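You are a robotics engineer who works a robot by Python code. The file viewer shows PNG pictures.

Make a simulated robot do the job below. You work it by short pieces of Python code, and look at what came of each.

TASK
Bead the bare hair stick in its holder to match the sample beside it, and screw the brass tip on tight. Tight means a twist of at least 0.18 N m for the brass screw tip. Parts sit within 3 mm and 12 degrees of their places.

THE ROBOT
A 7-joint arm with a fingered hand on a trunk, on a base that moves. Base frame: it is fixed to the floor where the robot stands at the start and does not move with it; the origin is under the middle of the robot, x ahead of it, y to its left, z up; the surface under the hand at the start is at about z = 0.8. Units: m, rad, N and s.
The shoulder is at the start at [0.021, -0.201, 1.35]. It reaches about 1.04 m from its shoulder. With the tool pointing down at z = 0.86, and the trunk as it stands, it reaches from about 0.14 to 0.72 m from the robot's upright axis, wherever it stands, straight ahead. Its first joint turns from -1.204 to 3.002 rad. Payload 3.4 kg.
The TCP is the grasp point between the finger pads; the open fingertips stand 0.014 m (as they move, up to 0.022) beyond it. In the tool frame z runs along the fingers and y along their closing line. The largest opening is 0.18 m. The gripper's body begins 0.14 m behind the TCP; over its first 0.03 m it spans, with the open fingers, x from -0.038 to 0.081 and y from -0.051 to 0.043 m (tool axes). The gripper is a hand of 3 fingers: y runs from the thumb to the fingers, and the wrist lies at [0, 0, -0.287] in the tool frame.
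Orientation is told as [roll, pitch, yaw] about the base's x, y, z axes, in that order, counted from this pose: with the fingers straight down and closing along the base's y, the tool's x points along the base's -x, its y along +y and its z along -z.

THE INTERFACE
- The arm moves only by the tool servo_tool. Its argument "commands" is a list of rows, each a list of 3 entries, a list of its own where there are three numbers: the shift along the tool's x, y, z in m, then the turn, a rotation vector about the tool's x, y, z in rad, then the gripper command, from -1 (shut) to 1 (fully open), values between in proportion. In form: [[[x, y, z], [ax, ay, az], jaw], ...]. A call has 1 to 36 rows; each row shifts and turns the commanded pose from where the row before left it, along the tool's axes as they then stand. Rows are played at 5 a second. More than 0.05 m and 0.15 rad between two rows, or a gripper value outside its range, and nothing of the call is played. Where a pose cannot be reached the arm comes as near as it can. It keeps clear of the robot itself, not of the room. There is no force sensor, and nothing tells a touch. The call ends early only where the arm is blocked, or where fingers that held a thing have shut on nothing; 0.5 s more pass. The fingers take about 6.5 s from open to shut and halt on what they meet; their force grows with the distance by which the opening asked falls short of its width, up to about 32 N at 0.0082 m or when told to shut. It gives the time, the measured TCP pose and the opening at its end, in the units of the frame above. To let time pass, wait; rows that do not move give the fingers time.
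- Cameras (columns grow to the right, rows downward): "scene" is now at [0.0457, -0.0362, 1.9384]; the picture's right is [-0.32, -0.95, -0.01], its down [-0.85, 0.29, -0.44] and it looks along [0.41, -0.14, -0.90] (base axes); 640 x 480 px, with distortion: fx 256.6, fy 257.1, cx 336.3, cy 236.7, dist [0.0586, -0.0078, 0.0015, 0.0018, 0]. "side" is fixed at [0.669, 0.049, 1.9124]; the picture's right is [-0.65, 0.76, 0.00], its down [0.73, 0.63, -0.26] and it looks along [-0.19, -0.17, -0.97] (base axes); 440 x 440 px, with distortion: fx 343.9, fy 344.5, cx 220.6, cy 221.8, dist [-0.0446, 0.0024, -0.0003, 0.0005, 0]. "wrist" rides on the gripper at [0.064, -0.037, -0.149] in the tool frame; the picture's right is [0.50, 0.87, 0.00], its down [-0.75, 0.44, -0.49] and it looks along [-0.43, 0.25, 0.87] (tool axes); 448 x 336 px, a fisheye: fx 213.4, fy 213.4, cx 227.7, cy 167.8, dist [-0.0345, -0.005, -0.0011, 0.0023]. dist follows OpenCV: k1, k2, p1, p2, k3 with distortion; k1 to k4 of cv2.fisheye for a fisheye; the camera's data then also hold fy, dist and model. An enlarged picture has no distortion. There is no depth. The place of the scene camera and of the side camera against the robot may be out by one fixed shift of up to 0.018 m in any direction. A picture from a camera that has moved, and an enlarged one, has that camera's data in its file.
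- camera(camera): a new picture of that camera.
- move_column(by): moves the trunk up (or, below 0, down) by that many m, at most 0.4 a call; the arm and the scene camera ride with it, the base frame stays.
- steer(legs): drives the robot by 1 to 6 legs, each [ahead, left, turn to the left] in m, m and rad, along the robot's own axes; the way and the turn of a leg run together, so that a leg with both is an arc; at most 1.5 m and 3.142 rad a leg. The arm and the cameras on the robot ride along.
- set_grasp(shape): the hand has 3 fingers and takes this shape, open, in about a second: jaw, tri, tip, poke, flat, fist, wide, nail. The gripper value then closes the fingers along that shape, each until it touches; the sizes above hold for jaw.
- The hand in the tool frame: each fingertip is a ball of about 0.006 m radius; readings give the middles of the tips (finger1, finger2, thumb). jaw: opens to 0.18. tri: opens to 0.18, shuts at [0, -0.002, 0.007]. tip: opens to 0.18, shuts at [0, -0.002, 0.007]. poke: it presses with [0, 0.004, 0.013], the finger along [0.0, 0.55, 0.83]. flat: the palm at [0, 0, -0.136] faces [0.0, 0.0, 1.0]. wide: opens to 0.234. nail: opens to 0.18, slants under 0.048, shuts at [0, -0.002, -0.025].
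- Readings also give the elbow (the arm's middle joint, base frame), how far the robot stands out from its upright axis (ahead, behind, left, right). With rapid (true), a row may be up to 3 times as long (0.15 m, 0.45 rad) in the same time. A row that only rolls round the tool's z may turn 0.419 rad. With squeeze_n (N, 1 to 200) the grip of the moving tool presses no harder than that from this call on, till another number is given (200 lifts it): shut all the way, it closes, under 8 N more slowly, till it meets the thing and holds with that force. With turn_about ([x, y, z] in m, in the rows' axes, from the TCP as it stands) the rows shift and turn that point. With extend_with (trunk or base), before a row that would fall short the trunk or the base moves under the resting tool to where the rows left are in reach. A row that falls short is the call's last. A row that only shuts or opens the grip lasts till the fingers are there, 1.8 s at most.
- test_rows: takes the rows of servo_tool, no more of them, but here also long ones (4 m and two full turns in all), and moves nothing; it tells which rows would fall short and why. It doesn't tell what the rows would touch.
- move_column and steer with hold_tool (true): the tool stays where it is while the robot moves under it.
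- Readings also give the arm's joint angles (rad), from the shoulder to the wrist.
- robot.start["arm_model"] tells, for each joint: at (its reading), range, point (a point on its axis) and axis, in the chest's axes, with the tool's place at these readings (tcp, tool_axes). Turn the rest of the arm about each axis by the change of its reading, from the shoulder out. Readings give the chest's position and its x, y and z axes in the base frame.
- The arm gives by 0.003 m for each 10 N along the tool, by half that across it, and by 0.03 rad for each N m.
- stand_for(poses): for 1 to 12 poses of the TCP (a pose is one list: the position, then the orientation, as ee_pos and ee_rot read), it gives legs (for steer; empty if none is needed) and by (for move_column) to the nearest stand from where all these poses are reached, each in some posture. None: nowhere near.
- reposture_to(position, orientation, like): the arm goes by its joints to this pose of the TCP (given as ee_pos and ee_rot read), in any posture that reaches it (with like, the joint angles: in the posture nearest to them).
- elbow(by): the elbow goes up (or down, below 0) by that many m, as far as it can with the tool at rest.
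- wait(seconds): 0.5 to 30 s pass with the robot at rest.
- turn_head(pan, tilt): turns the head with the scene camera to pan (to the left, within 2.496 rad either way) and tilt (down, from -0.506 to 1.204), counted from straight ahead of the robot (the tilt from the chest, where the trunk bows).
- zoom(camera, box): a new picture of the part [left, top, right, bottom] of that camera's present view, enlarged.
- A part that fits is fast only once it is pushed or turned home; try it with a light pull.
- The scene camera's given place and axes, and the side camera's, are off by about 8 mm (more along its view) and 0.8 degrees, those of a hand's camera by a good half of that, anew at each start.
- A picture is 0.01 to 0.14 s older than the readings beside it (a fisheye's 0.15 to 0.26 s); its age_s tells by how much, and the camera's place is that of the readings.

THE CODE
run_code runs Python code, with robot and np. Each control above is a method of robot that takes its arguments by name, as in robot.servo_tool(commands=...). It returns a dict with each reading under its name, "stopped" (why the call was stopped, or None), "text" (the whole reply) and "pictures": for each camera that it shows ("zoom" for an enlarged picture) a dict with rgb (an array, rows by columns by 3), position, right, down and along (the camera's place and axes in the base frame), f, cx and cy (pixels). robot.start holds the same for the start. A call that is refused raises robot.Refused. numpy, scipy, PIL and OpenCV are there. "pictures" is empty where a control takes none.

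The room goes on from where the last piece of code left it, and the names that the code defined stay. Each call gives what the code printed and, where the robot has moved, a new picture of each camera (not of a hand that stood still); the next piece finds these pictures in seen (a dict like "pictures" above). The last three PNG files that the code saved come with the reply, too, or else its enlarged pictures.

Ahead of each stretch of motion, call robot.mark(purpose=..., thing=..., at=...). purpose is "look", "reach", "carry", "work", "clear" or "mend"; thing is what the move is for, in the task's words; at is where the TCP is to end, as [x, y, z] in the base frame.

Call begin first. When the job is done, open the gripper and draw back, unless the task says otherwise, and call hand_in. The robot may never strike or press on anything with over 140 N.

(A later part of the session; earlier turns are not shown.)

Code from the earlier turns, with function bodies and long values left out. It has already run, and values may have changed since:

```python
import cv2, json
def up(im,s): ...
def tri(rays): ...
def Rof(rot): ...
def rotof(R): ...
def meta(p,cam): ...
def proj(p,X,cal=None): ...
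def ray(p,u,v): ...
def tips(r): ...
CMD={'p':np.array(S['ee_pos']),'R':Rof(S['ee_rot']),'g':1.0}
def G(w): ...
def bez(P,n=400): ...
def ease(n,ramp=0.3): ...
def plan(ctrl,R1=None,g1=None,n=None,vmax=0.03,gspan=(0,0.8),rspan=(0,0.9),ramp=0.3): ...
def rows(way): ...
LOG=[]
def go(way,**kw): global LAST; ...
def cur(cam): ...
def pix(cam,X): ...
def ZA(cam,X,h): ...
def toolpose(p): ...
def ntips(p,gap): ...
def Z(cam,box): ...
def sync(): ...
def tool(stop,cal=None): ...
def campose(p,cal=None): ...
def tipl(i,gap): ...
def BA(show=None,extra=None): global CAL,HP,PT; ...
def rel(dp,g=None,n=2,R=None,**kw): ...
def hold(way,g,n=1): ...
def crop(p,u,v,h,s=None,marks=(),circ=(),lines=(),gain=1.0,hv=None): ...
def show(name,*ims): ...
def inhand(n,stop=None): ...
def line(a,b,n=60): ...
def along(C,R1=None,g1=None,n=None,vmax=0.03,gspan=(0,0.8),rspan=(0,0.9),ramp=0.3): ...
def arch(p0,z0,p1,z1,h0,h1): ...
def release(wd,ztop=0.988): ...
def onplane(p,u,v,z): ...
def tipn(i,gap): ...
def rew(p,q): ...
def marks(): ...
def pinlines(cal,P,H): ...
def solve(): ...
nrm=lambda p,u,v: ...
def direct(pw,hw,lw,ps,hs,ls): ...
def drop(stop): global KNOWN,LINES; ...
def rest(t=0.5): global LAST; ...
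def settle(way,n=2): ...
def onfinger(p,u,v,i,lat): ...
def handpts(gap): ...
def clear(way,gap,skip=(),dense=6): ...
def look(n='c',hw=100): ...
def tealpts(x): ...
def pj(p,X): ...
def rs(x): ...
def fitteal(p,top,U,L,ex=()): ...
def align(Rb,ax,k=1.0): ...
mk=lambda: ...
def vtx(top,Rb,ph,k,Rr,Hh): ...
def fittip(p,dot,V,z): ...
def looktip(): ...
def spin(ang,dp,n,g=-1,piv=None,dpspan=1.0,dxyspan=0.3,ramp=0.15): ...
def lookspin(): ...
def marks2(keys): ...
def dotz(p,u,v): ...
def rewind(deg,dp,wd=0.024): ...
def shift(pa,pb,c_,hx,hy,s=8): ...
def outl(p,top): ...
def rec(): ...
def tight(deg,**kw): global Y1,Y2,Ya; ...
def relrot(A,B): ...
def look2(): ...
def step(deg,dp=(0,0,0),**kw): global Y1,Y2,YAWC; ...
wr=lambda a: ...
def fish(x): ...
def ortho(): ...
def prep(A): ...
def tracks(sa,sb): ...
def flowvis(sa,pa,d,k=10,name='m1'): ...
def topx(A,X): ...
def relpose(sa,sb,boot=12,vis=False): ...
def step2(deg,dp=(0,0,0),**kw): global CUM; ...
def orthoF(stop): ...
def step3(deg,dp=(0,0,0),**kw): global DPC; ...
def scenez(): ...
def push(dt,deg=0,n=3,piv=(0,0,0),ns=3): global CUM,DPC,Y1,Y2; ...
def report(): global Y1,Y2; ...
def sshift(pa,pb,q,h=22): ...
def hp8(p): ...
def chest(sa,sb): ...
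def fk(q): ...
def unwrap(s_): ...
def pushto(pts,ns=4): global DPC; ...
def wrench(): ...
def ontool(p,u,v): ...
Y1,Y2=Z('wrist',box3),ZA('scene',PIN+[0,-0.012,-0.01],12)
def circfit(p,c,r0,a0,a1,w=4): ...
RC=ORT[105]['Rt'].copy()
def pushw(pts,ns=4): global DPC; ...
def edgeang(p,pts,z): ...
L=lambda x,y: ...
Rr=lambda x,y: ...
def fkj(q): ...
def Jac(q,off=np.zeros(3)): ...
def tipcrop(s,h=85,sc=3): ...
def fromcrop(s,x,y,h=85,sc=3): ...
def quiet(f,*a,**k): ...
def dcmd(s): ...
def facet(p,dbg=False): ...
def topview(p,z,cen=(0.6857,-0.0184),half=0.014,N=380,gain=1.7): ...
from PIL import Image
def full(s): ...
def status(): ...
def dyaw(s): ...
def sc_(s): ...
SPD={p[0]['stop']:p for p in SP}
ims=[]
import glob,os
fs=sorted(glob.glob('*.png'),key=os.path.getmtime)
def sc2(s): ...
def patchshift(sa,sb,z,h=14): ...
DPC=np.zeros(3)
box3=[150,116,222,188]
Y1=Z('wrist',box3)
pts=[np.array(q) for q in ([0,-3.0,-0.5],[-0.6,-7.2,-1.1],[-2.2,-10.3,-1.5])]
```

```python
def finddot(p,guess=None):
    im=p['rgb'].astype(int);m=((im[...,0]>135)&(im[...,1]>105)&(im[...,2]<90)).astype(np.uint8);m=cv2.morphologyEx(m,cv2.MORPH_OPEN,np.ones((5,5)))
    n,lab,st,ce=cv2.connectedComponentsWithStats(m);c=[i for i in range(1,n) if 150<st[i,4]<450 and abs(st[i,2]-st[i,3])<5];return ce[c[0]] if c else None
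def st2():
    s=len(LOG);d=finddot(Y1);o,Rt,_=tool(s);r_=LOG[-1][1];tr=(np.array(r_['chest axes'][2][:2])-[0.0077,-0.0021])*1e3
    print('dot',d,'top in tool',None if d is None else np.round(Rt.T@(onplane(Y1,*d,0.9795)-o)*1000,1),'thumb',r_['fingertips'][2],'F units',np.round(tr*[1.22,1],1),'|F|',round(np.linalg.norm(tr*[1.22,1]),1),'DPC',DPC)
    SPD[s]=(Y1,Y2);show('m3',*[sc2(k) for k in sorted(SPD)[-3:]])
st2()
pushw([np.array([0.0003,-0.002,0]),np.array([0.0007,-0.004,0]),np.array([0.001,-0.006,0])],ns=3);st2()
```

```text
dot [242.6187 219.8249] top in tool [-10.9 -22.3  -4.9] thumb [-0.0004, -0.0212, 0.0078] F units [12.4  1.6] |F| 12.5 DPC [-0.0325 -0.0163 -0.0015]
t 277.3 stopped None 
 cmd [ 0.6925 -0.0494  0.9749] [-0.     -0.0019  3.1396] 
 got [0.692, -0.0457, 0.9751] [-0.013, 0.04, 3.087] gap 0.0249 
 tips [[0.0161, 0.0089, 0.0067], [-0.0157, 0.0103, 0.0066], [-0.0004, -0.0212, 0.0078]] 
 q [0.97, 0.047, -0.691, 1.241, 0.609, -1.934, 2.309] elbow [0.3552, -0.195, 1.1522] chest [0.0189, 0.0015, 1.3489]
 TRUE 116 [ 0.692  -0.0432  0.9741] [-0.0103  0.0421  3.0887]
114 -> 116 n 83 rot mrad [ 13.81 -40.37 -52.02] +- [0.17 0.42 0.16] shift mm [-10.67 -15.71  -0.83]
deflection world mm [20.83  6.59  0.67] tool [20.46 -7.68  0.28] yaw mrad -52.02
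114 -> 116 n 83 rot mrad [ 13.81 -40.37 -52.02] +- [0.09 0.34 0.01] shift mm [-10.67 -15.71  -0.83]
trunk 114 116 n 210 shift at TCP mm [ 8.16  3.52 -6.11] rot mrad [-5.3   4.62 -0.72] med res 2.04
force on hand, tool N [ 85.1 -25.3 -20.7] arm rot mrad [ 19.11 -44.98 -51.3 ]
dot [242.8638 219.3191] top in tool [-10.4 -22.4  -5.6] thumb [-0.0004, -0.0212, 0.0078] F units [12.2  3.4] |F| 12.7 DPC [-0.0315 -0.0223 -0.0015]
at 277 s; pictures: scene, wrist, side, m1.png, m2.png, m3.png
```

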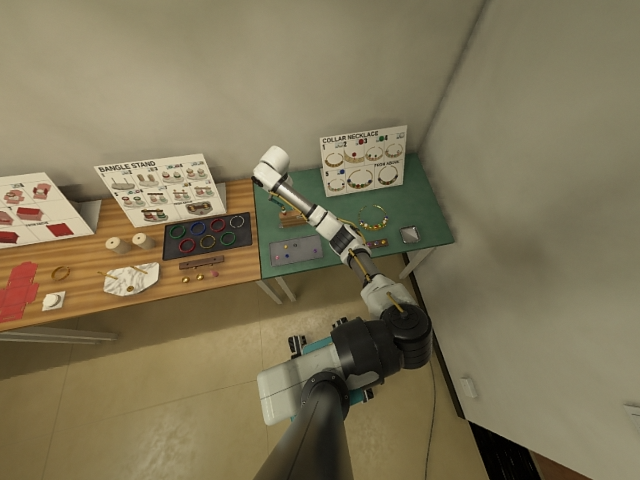

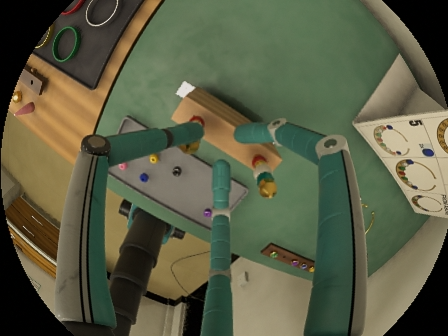

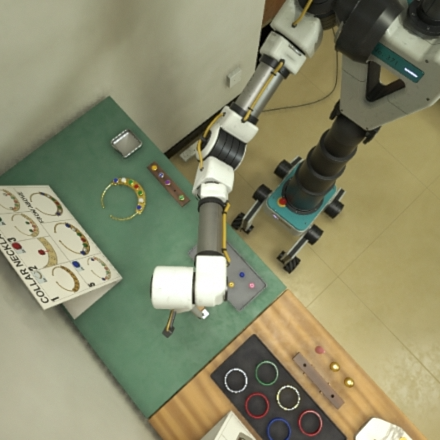

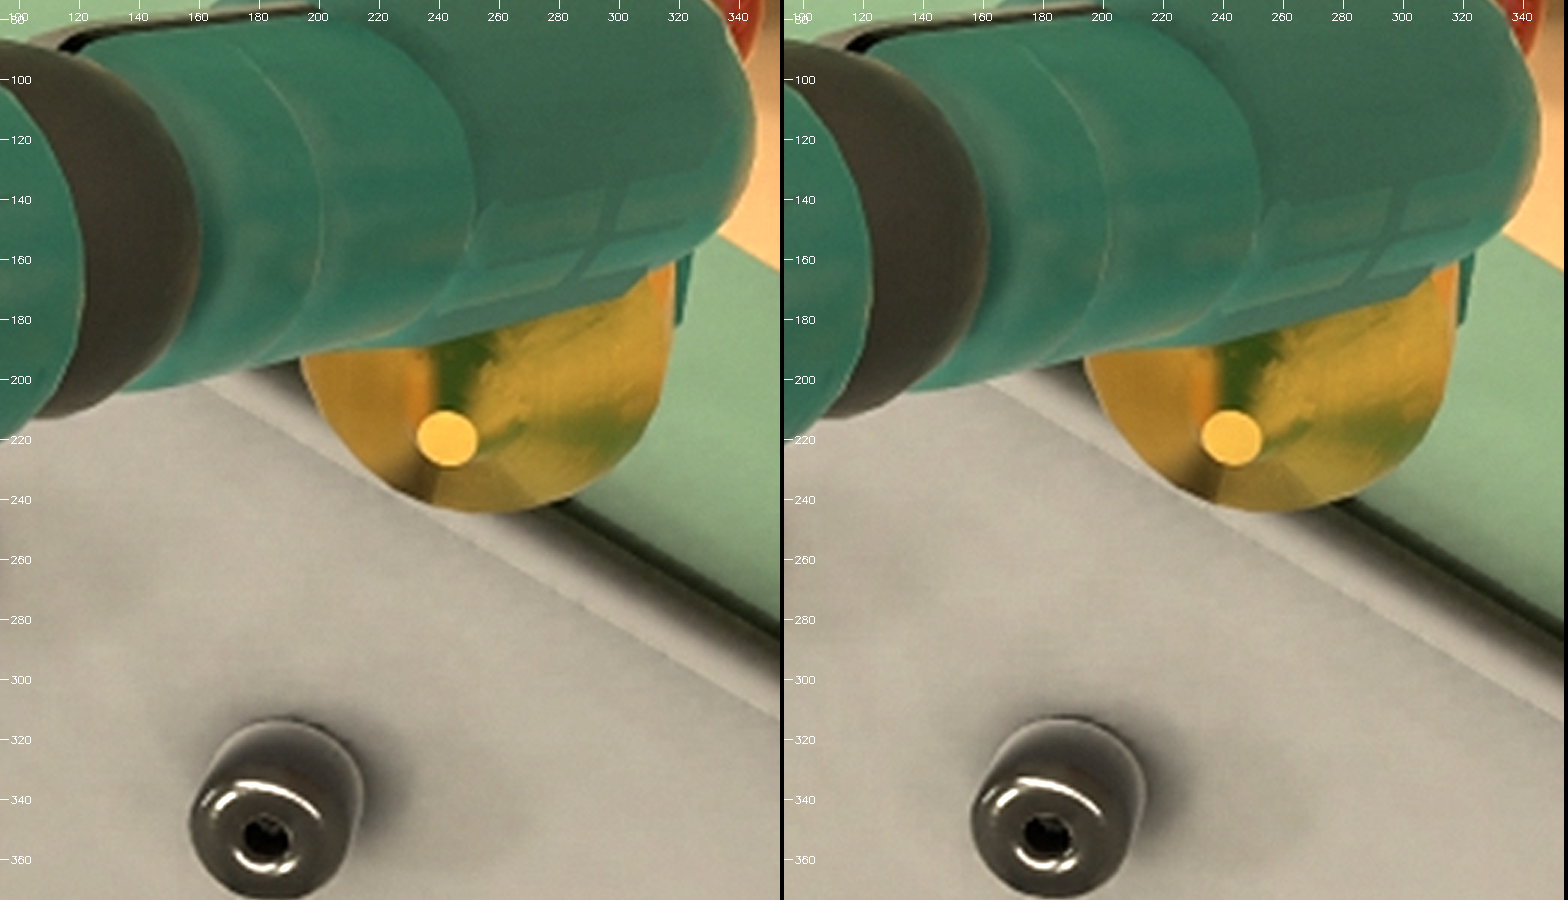

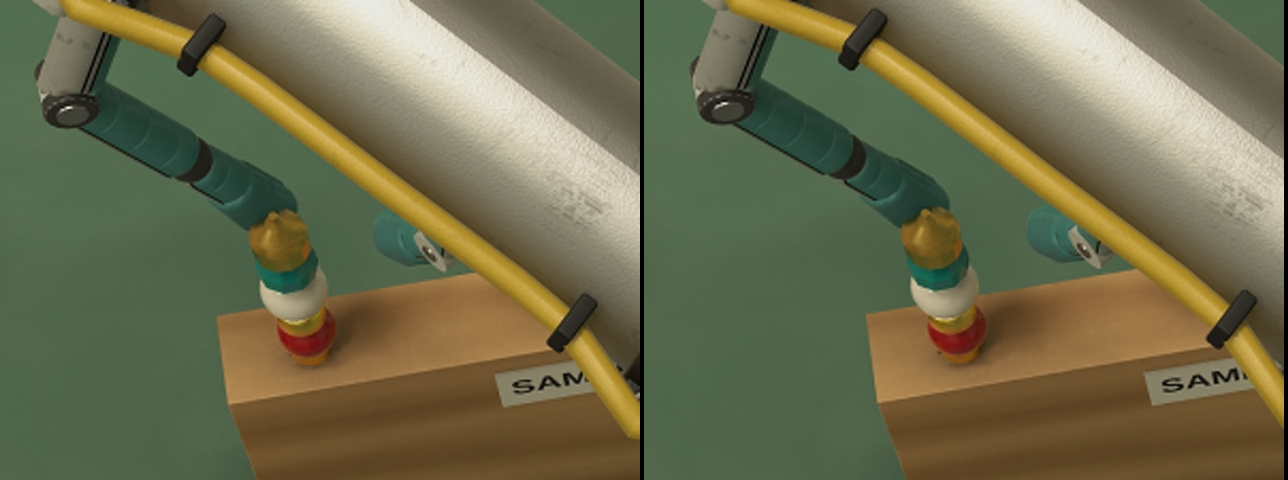

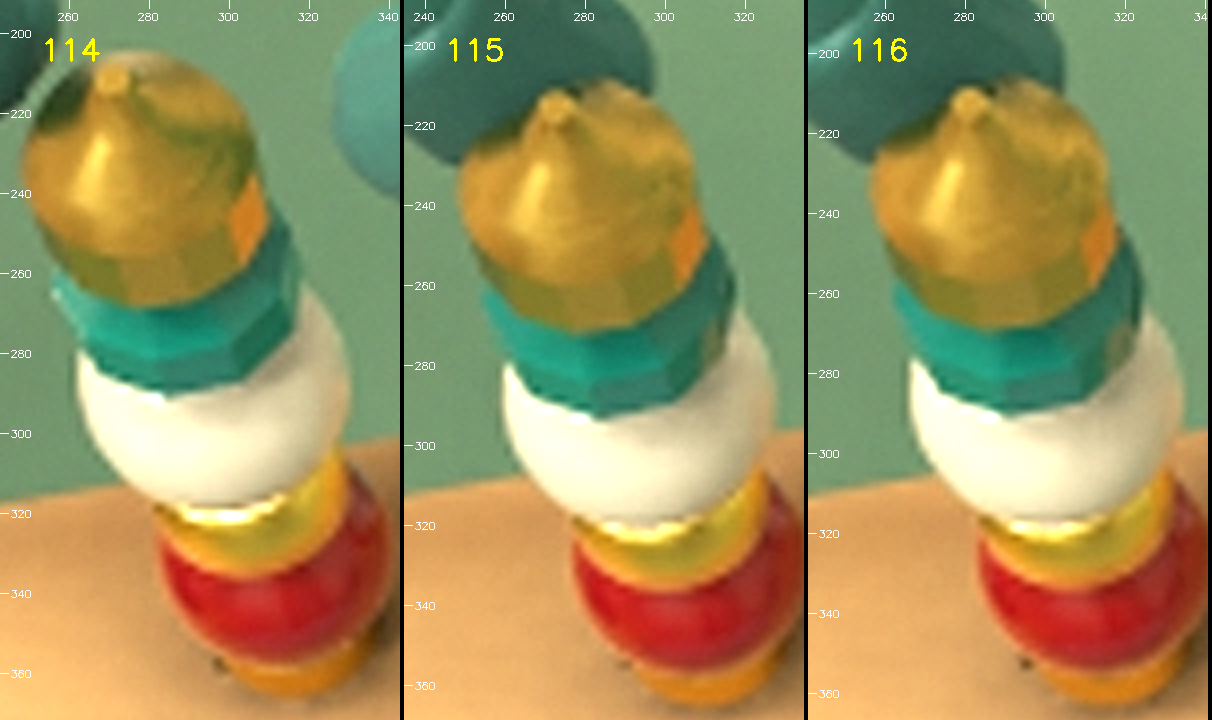

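```python
pushw([np.array([0.0009,-0.002,0]),np.array([0.0017,-0.004,0]),np.array([0.0024,-0.006,0])],ns=3);st2()
```

```text
t 278.6 stopped None 
 cmd [ 0.6944 -0.0492  0.9741] [-0.     -0.0019  3.1396] 
 got [0.6927, -0.0481, 0.9757] [-0.01, 0.036, 3.094] gap 0.0262 
 tips [[0.0161, 0.0089, 0.0067], [-0.0157, 0.0103, 0.0066], [0.0, -0.024, 0.0079]] 
 q [0.976, 0.051, -0.689, 1.23, 0.616, -1.932, 2.295] elbow [0.3512, -0.2023, 1.1534] chest [0.0174, 0.0035, 1.3482]
 TRUE 117 [ 0.6925 -0.0477  0.9748] [-0.0115  0.0385  3.093 ]
114 -> 117 n 92 rot mrad [ 14.25 -36.52 -46.05] +- [0.19 0.43 0.12] shift mm [-10.68 -18.72  -0.42]
deflection world mm [18.42  9.58  1.08] tool [ 17.96 -10.46  -0.27] yaw mrad -46.05
114 -> 117 n 92 rot mrad [ 14.25 -36.52 -46.05] +- [0.04 0.63 0.07] shift mm [-10.68 -18.72  -0.42]
trunk 114 117 n 211 shift at TCP mm [ 6.95  4.55 -5.41] rot mrad [-5.74  3.66 -0.28] med res 1.96
force on hand, tool N [ 76.3 -37.6 -20. ] arm rot mrad [ 19.99 -40.18 -45.77]
dot [224.7016 210.9535] top in tool [-10.9 -24.8  -4.8] thumb [0.0, -0.024, 0.0079] F units [10.5  4.7] |F| 11.5 DPC [-0.0291 -0.0283 -0.0015]
at 279 s; pictures: scene, wrist, side, m1.png, m2.png, m3.png
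```

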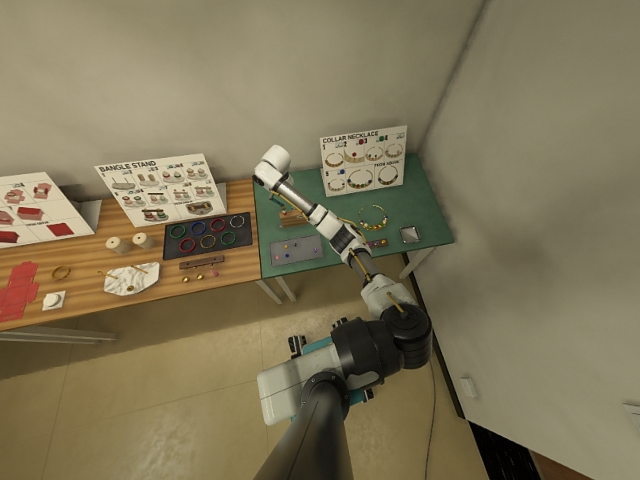

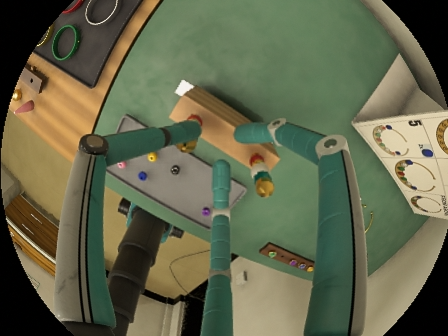

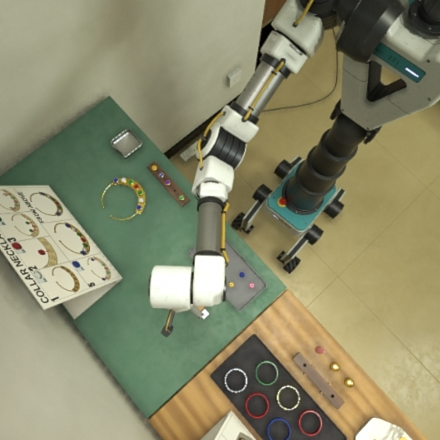

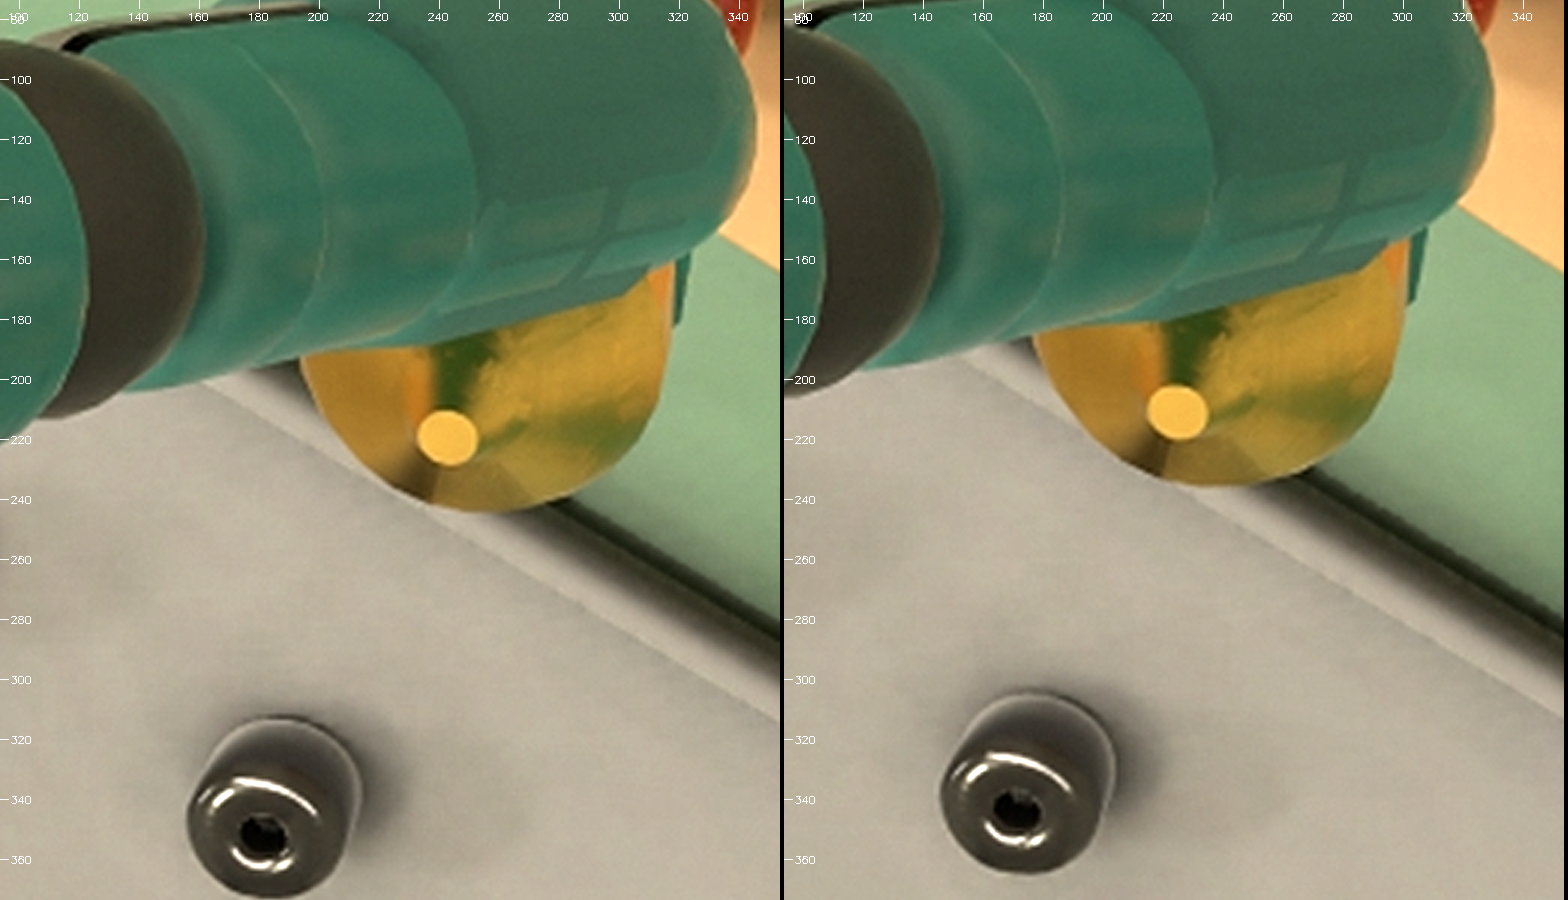

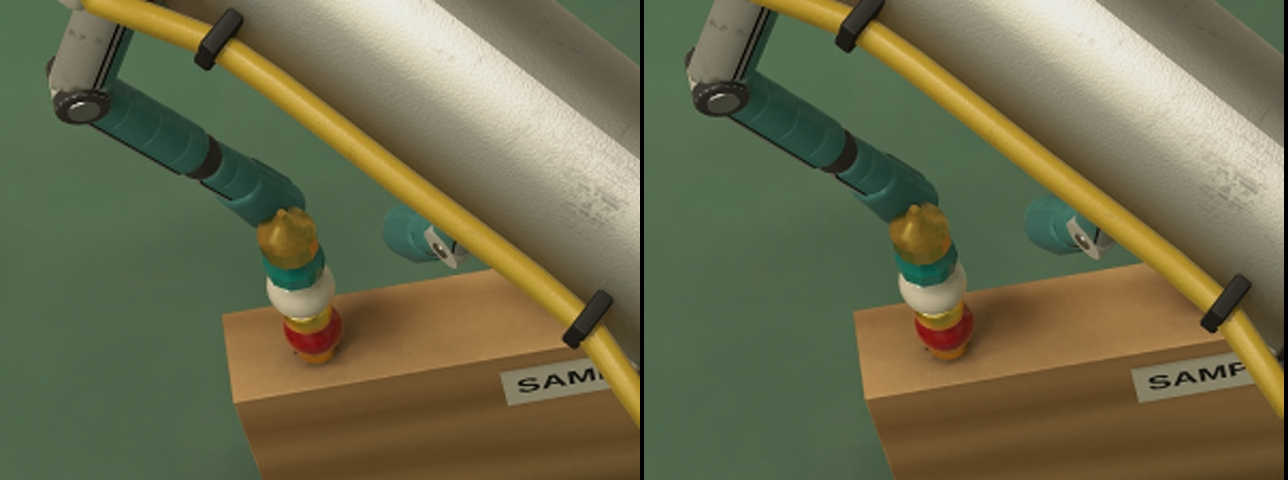

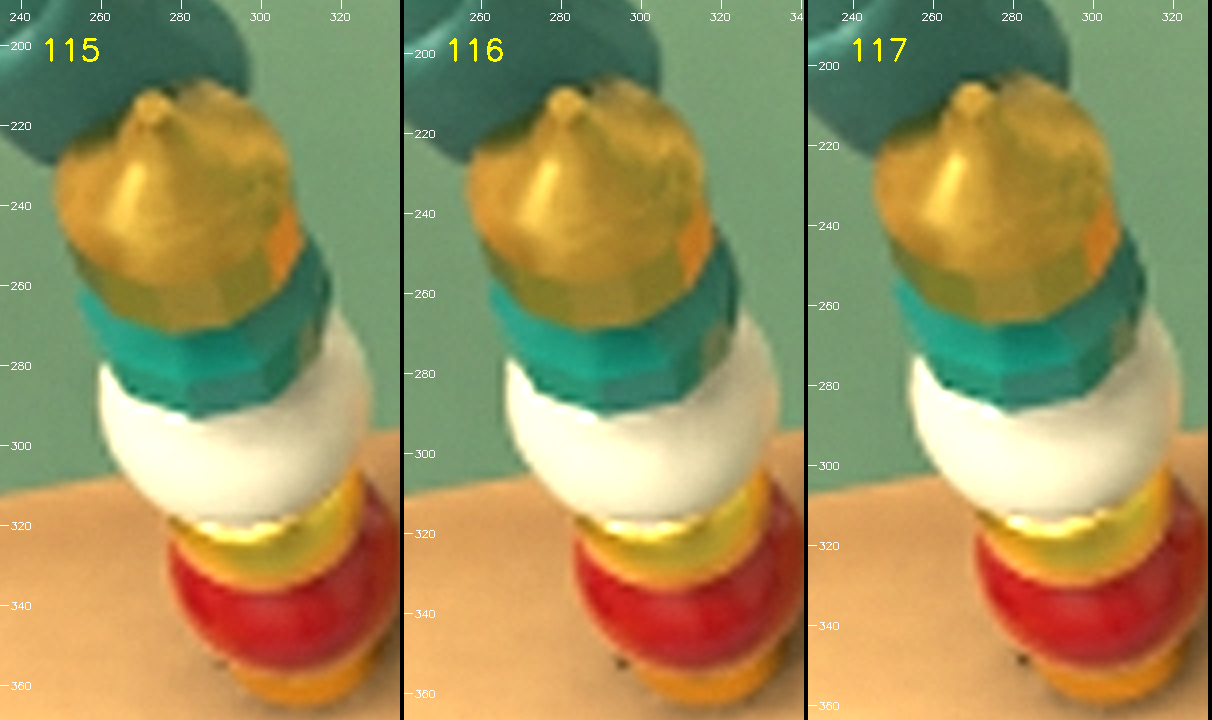

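```python
pushw([np.array([-0.0003,-0.0017,0]),np.array([-0.0005,-0.0034,0]),np.array([-0.0007,-0.005,0])],ns=3);st2()
```

```text
t 279.9 stopped None 
 cmd [ 0.6918 -0.0527  0.9748] [-0.     -0.0019  3.1396] 
 got [0.6931, -0.0496, 0.9749] [-0.015, 0.037, 3.093] gap 0.0275 
 tips [[0.0161, 0.0089, 0.0067], [-0.0157, 0.0103, 0.0066], [-0.0005, -0.0256, 0.0096]] 
 q [0.974, 0.058, -0.684, 1.236, 0.616, -1.932, 2.292] elbow [0.3526, -0.2057, 1.1529] chest [0.0163, 0.0043, 1.349]
 TRUE 118 [ 0.6925 -0.0493  0.9759] [-0.0124  0.0373  3.0924]
114 -> 118 n 88 rot mrad [ 15.86 -36.37 -46.8 ] +- [0.27 0.79 0.19] shift mm [-10.55 -21.4   -0.24]
deflection world mm [19.25 11.9   1.26] tool [ 18.67 -12.84  -0.41] yaw mrad -46.8
114 -> 118 n 88 rot mrad [ 15.86 -36.37 -46.8 ] +- [0.3  0.33 0.11] shift mm [-10.55 -21.4   -0.24]
trunk 114 118 n 209 shift at TCP mm [ 7.31  5.31 -6.56] rot mrad [-6.06  1.99  0.18] med res 1.92
force on hand, tool N [ 79.2 -48.4 -24.3] arm rot mrad [ 21.92 -38.36 -46.98]
dot [438.9111  40.6278] top in tool [ 20.8 -11.8  -2.7] thumb [-0.0005, -0.0256, 0.0096] F units [10.1  5.4] |F| 11.5 DPC [-0.0298 -0.0333 -0.0015]
at 280 s; pictures: scene, wrist, side, m1.png, m2.png, m3.png
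```

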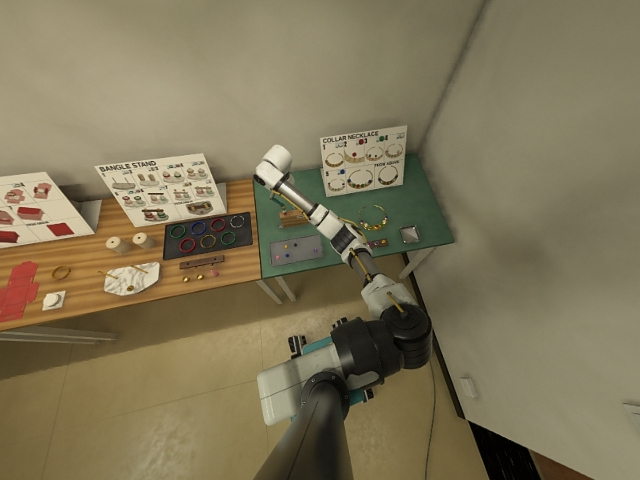

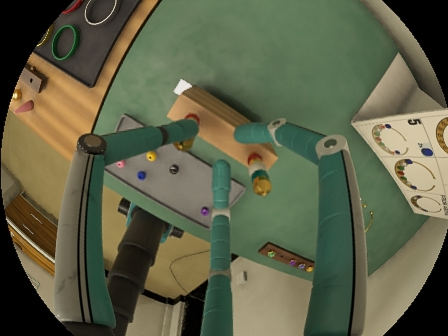

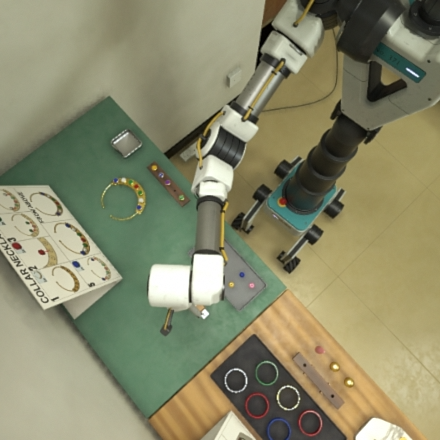

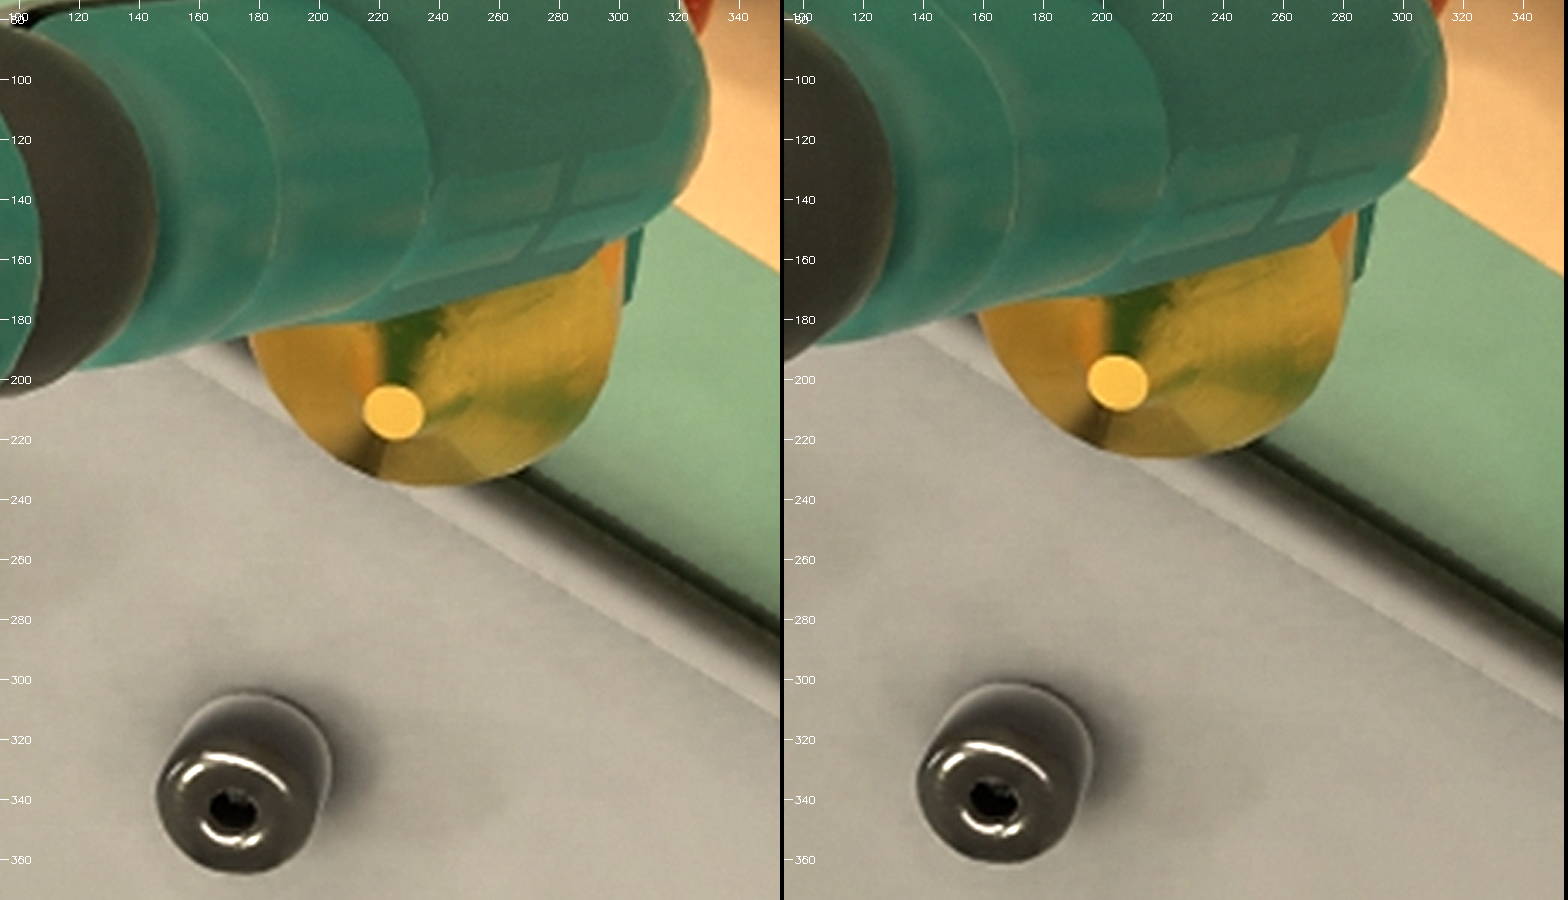

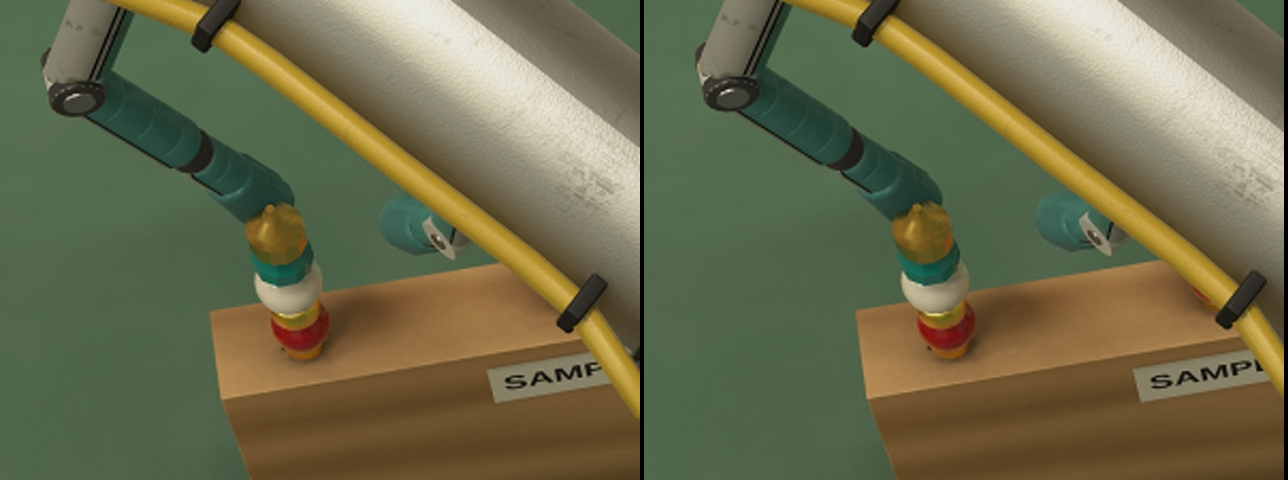

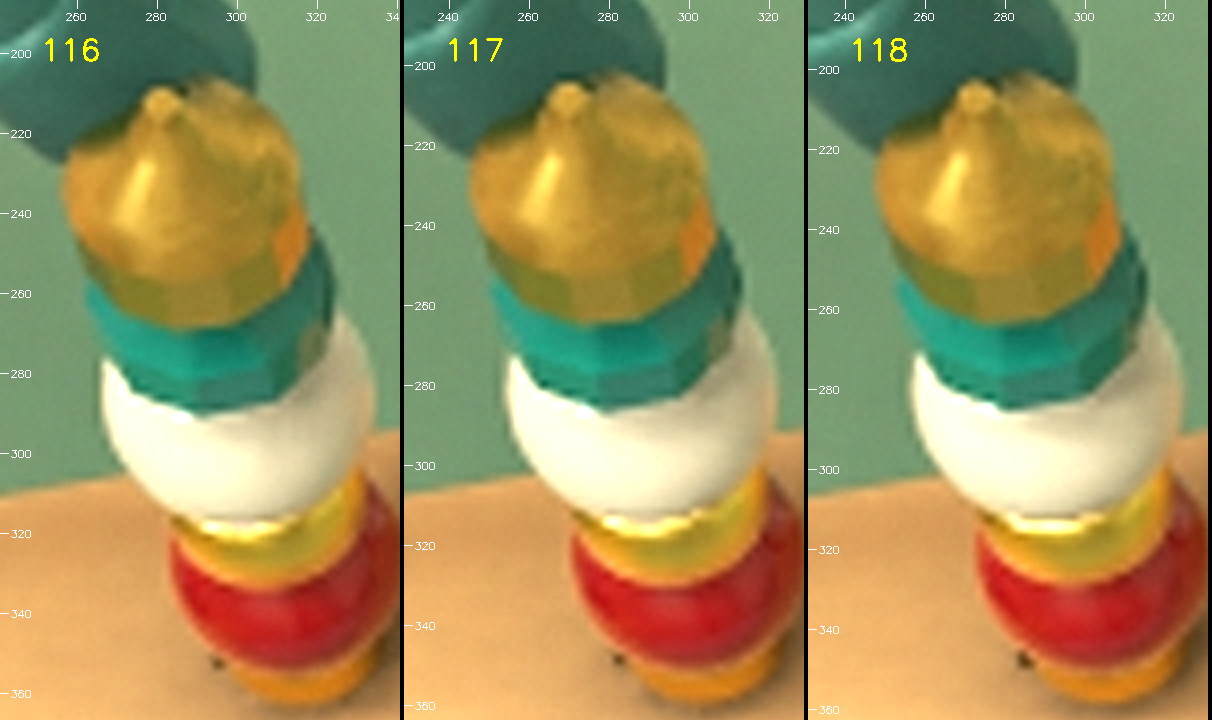

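```python
pushw([np.array([-0.0005,-0.0017,0]),np.array([-0.001,-0.0034,0]),np.array([-0.0013,-0.005,0])],ns=3);st2()
```

```text
t 281.2 stopped None 
 cmd [ 0.6912 -0.0543  0.9759] [-0.     -0.0019  3.1396] 
 got [0.6931, -0.0549, 0.9761] [-0.018, 0.037, 3.087] gap 0.03 
 tips [[0.0161, 0.0089, 0.0067], [-0.0157, 0.0103, 0.0066], [-0.0008, -0.0295, 0.0091]] 
 q [0.967, 0.066, -0.675, 1.25, 0.618, -1.936, 2.293] elbow [0.3523, -0.2076, 1.15] chest [0.0174, 0.0063, 1.3493]
 TRUE 119 [ 0.6916 -0.0539  0.9753] [-0.0183  0.038   3.0859]
114 -> 119 n 79 rot mrad [ 19.46 -38.52 -52.4 ] +- [0.24 0.61 0.12] shift mm [-11.01 -26.03   0.27]
deflection world mm [20.09 12.27  1.77] tool [ 19.43 -13.39  -0.79] yaw mrad -52.4
114 -> 119 n 79 rot mrad [ 19.46 -38.52 -52.4 ] +- [0.08 0.08 0.1 ] shift mm [-11.01 -26.03   0.27]
trunk 114 119 n 210 shift at TCP mm [ 7.34  6.11 -6.8 ] rot mrad [-6.63  1.55  0.35] med res 2.02
force on hand, tool N [ 84.7 -46.7 -26.6] arm rot mrad [ 26.09 -40.07 -52.75]
dot [174.4105 183.8877] top in tool [-11.1 -31.7  -4. ] thumb [-0.0008, -0.0295, 0.0091] F units [10.1  6.3] |F| 11.9 DPC [-0.0311 -0.0383 -0.0015]
at 281 s; pictures: scene, wrist, side, m1.png, m2.png, m3.png
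```

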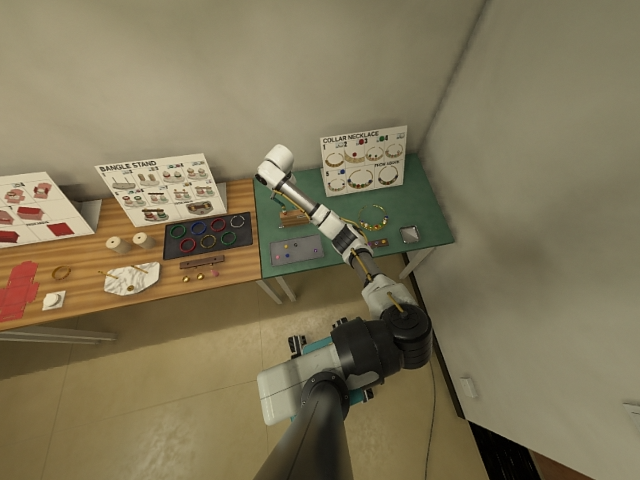

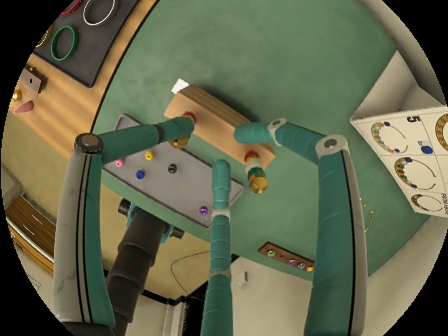

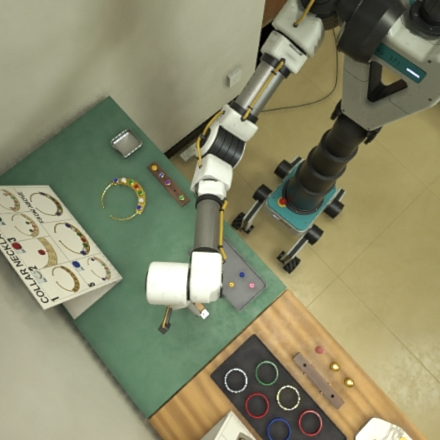

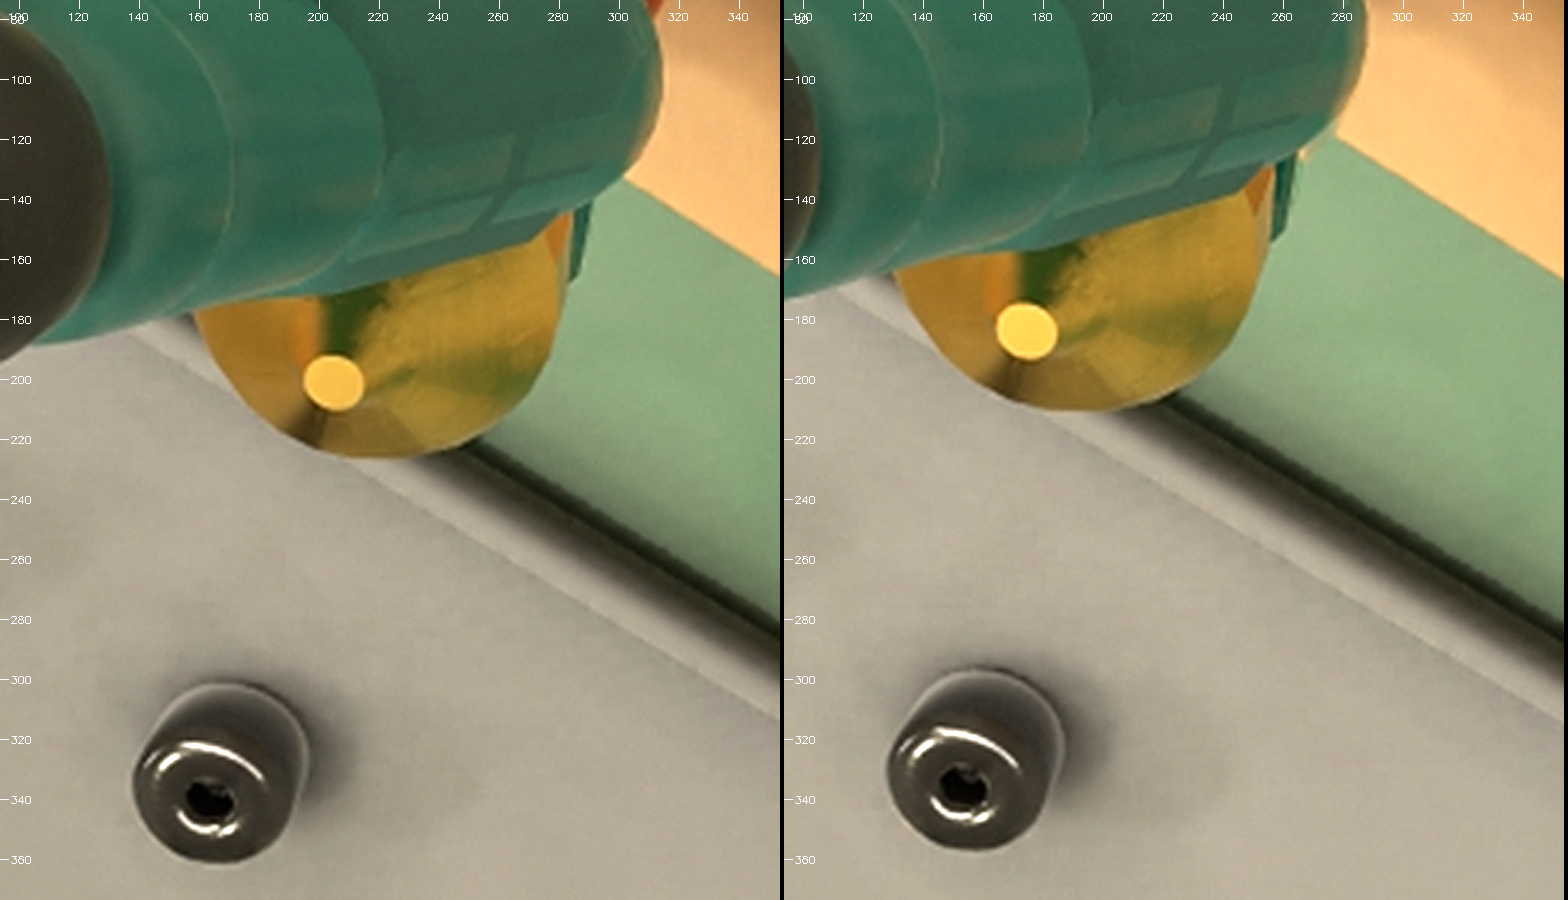

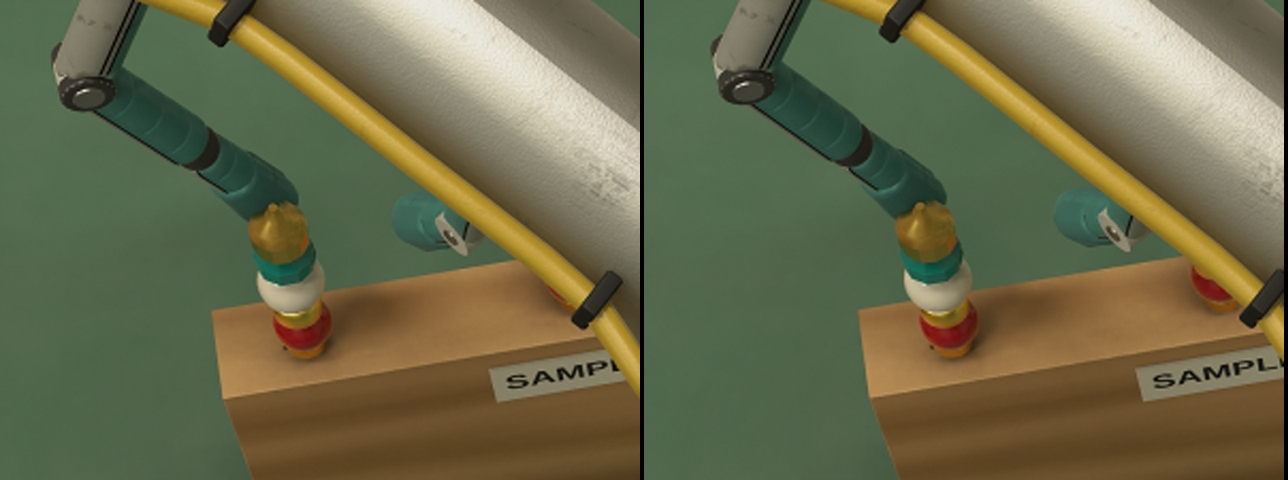

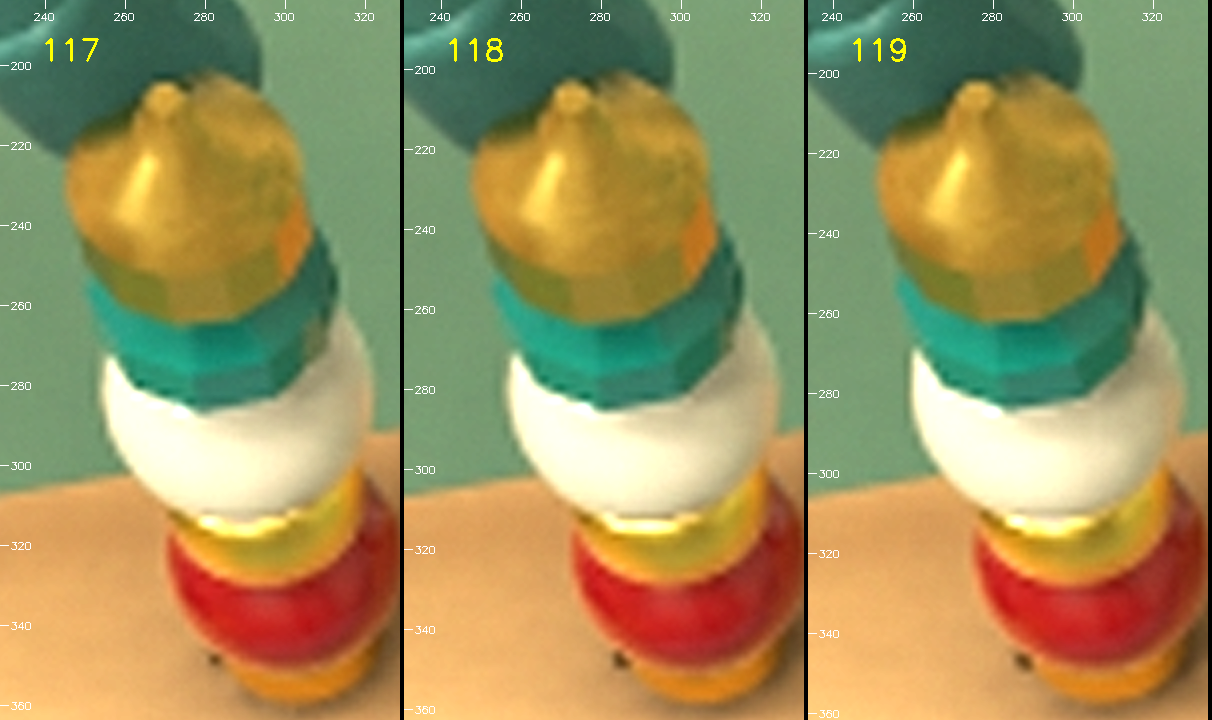

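```python
robot.mark(purpose='clear',thing='brass tip',at=[0.69,-0.045,1.09])
CMD['R']=RC.copy();p0=CMD['p'].copy();g0=CMD['g']
un=[(1.2,2.5,0),(3.5,6,0),(7,10,0),(11,13.5,0),(15.5,16.5,0),(20.5,18.5,0),(26,20,0.5),(31,21,4),(33,21,12),(33,21,25)]
way=[(p0+np.array(q)/1000,RC,g0) for q in un]
for k,(x_,z_) in enumerate([(32,40),(30,56),(28,72),(26,86),(24,98),(22.5,107),(21.5,113),(21,116)]):
    way.append((p0+np.array([x_,21,z_])/1000,RC,G(0.024+0.006*(k+1))))
r=go(settle(way,1));sync()
F1=ZA('wrist',np.array([0.681,-0.058,0.94]),48);F2=ZA('scene',np.array([0.681,-0.058,0.94]),20);F3=ZA('wrist',np.array([0.6857,-0.0184,0.945]),28);F4=ZA('wrist',np.array([0.6749,-0.0983,0.945]),28)
show('m1',crop(F3,224,224,90,s=4,gain=1.6),crop(F4,224,224,90,s=4,gain=1.6));show('m2',F1['rgb'],F2['rgb'])
```

```text
t 286.3 stopped None 
 cmd [ 0.7126 -0.0329  1.0913] [-0.     -0.0019  3.1396] 
 got [0.6951, -0.0446, 1.0883] [0.002, 0.0, 3.138] gap 0.0715 
 tips [[0.0357, 0.0211, 0.007], [-0.0369, 0.0207, 0.0085], [-0.0006, -0.0421, 0.0068]] 
 q [1.241, 0.084, -0.833, 1.152, 0.911, -2.016, 2.356] elbow [0.3944, -0.2088, 1.2409] chest [0.0072, -0.0022, 1.3488]
 TRUE 120 [ 0.6933 -0.0437  1.087 ] [ 0.0019 -0.0012  3.141 ]
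at 286 s; pictures: scene, wrist, side, m1.png, m2.png
```

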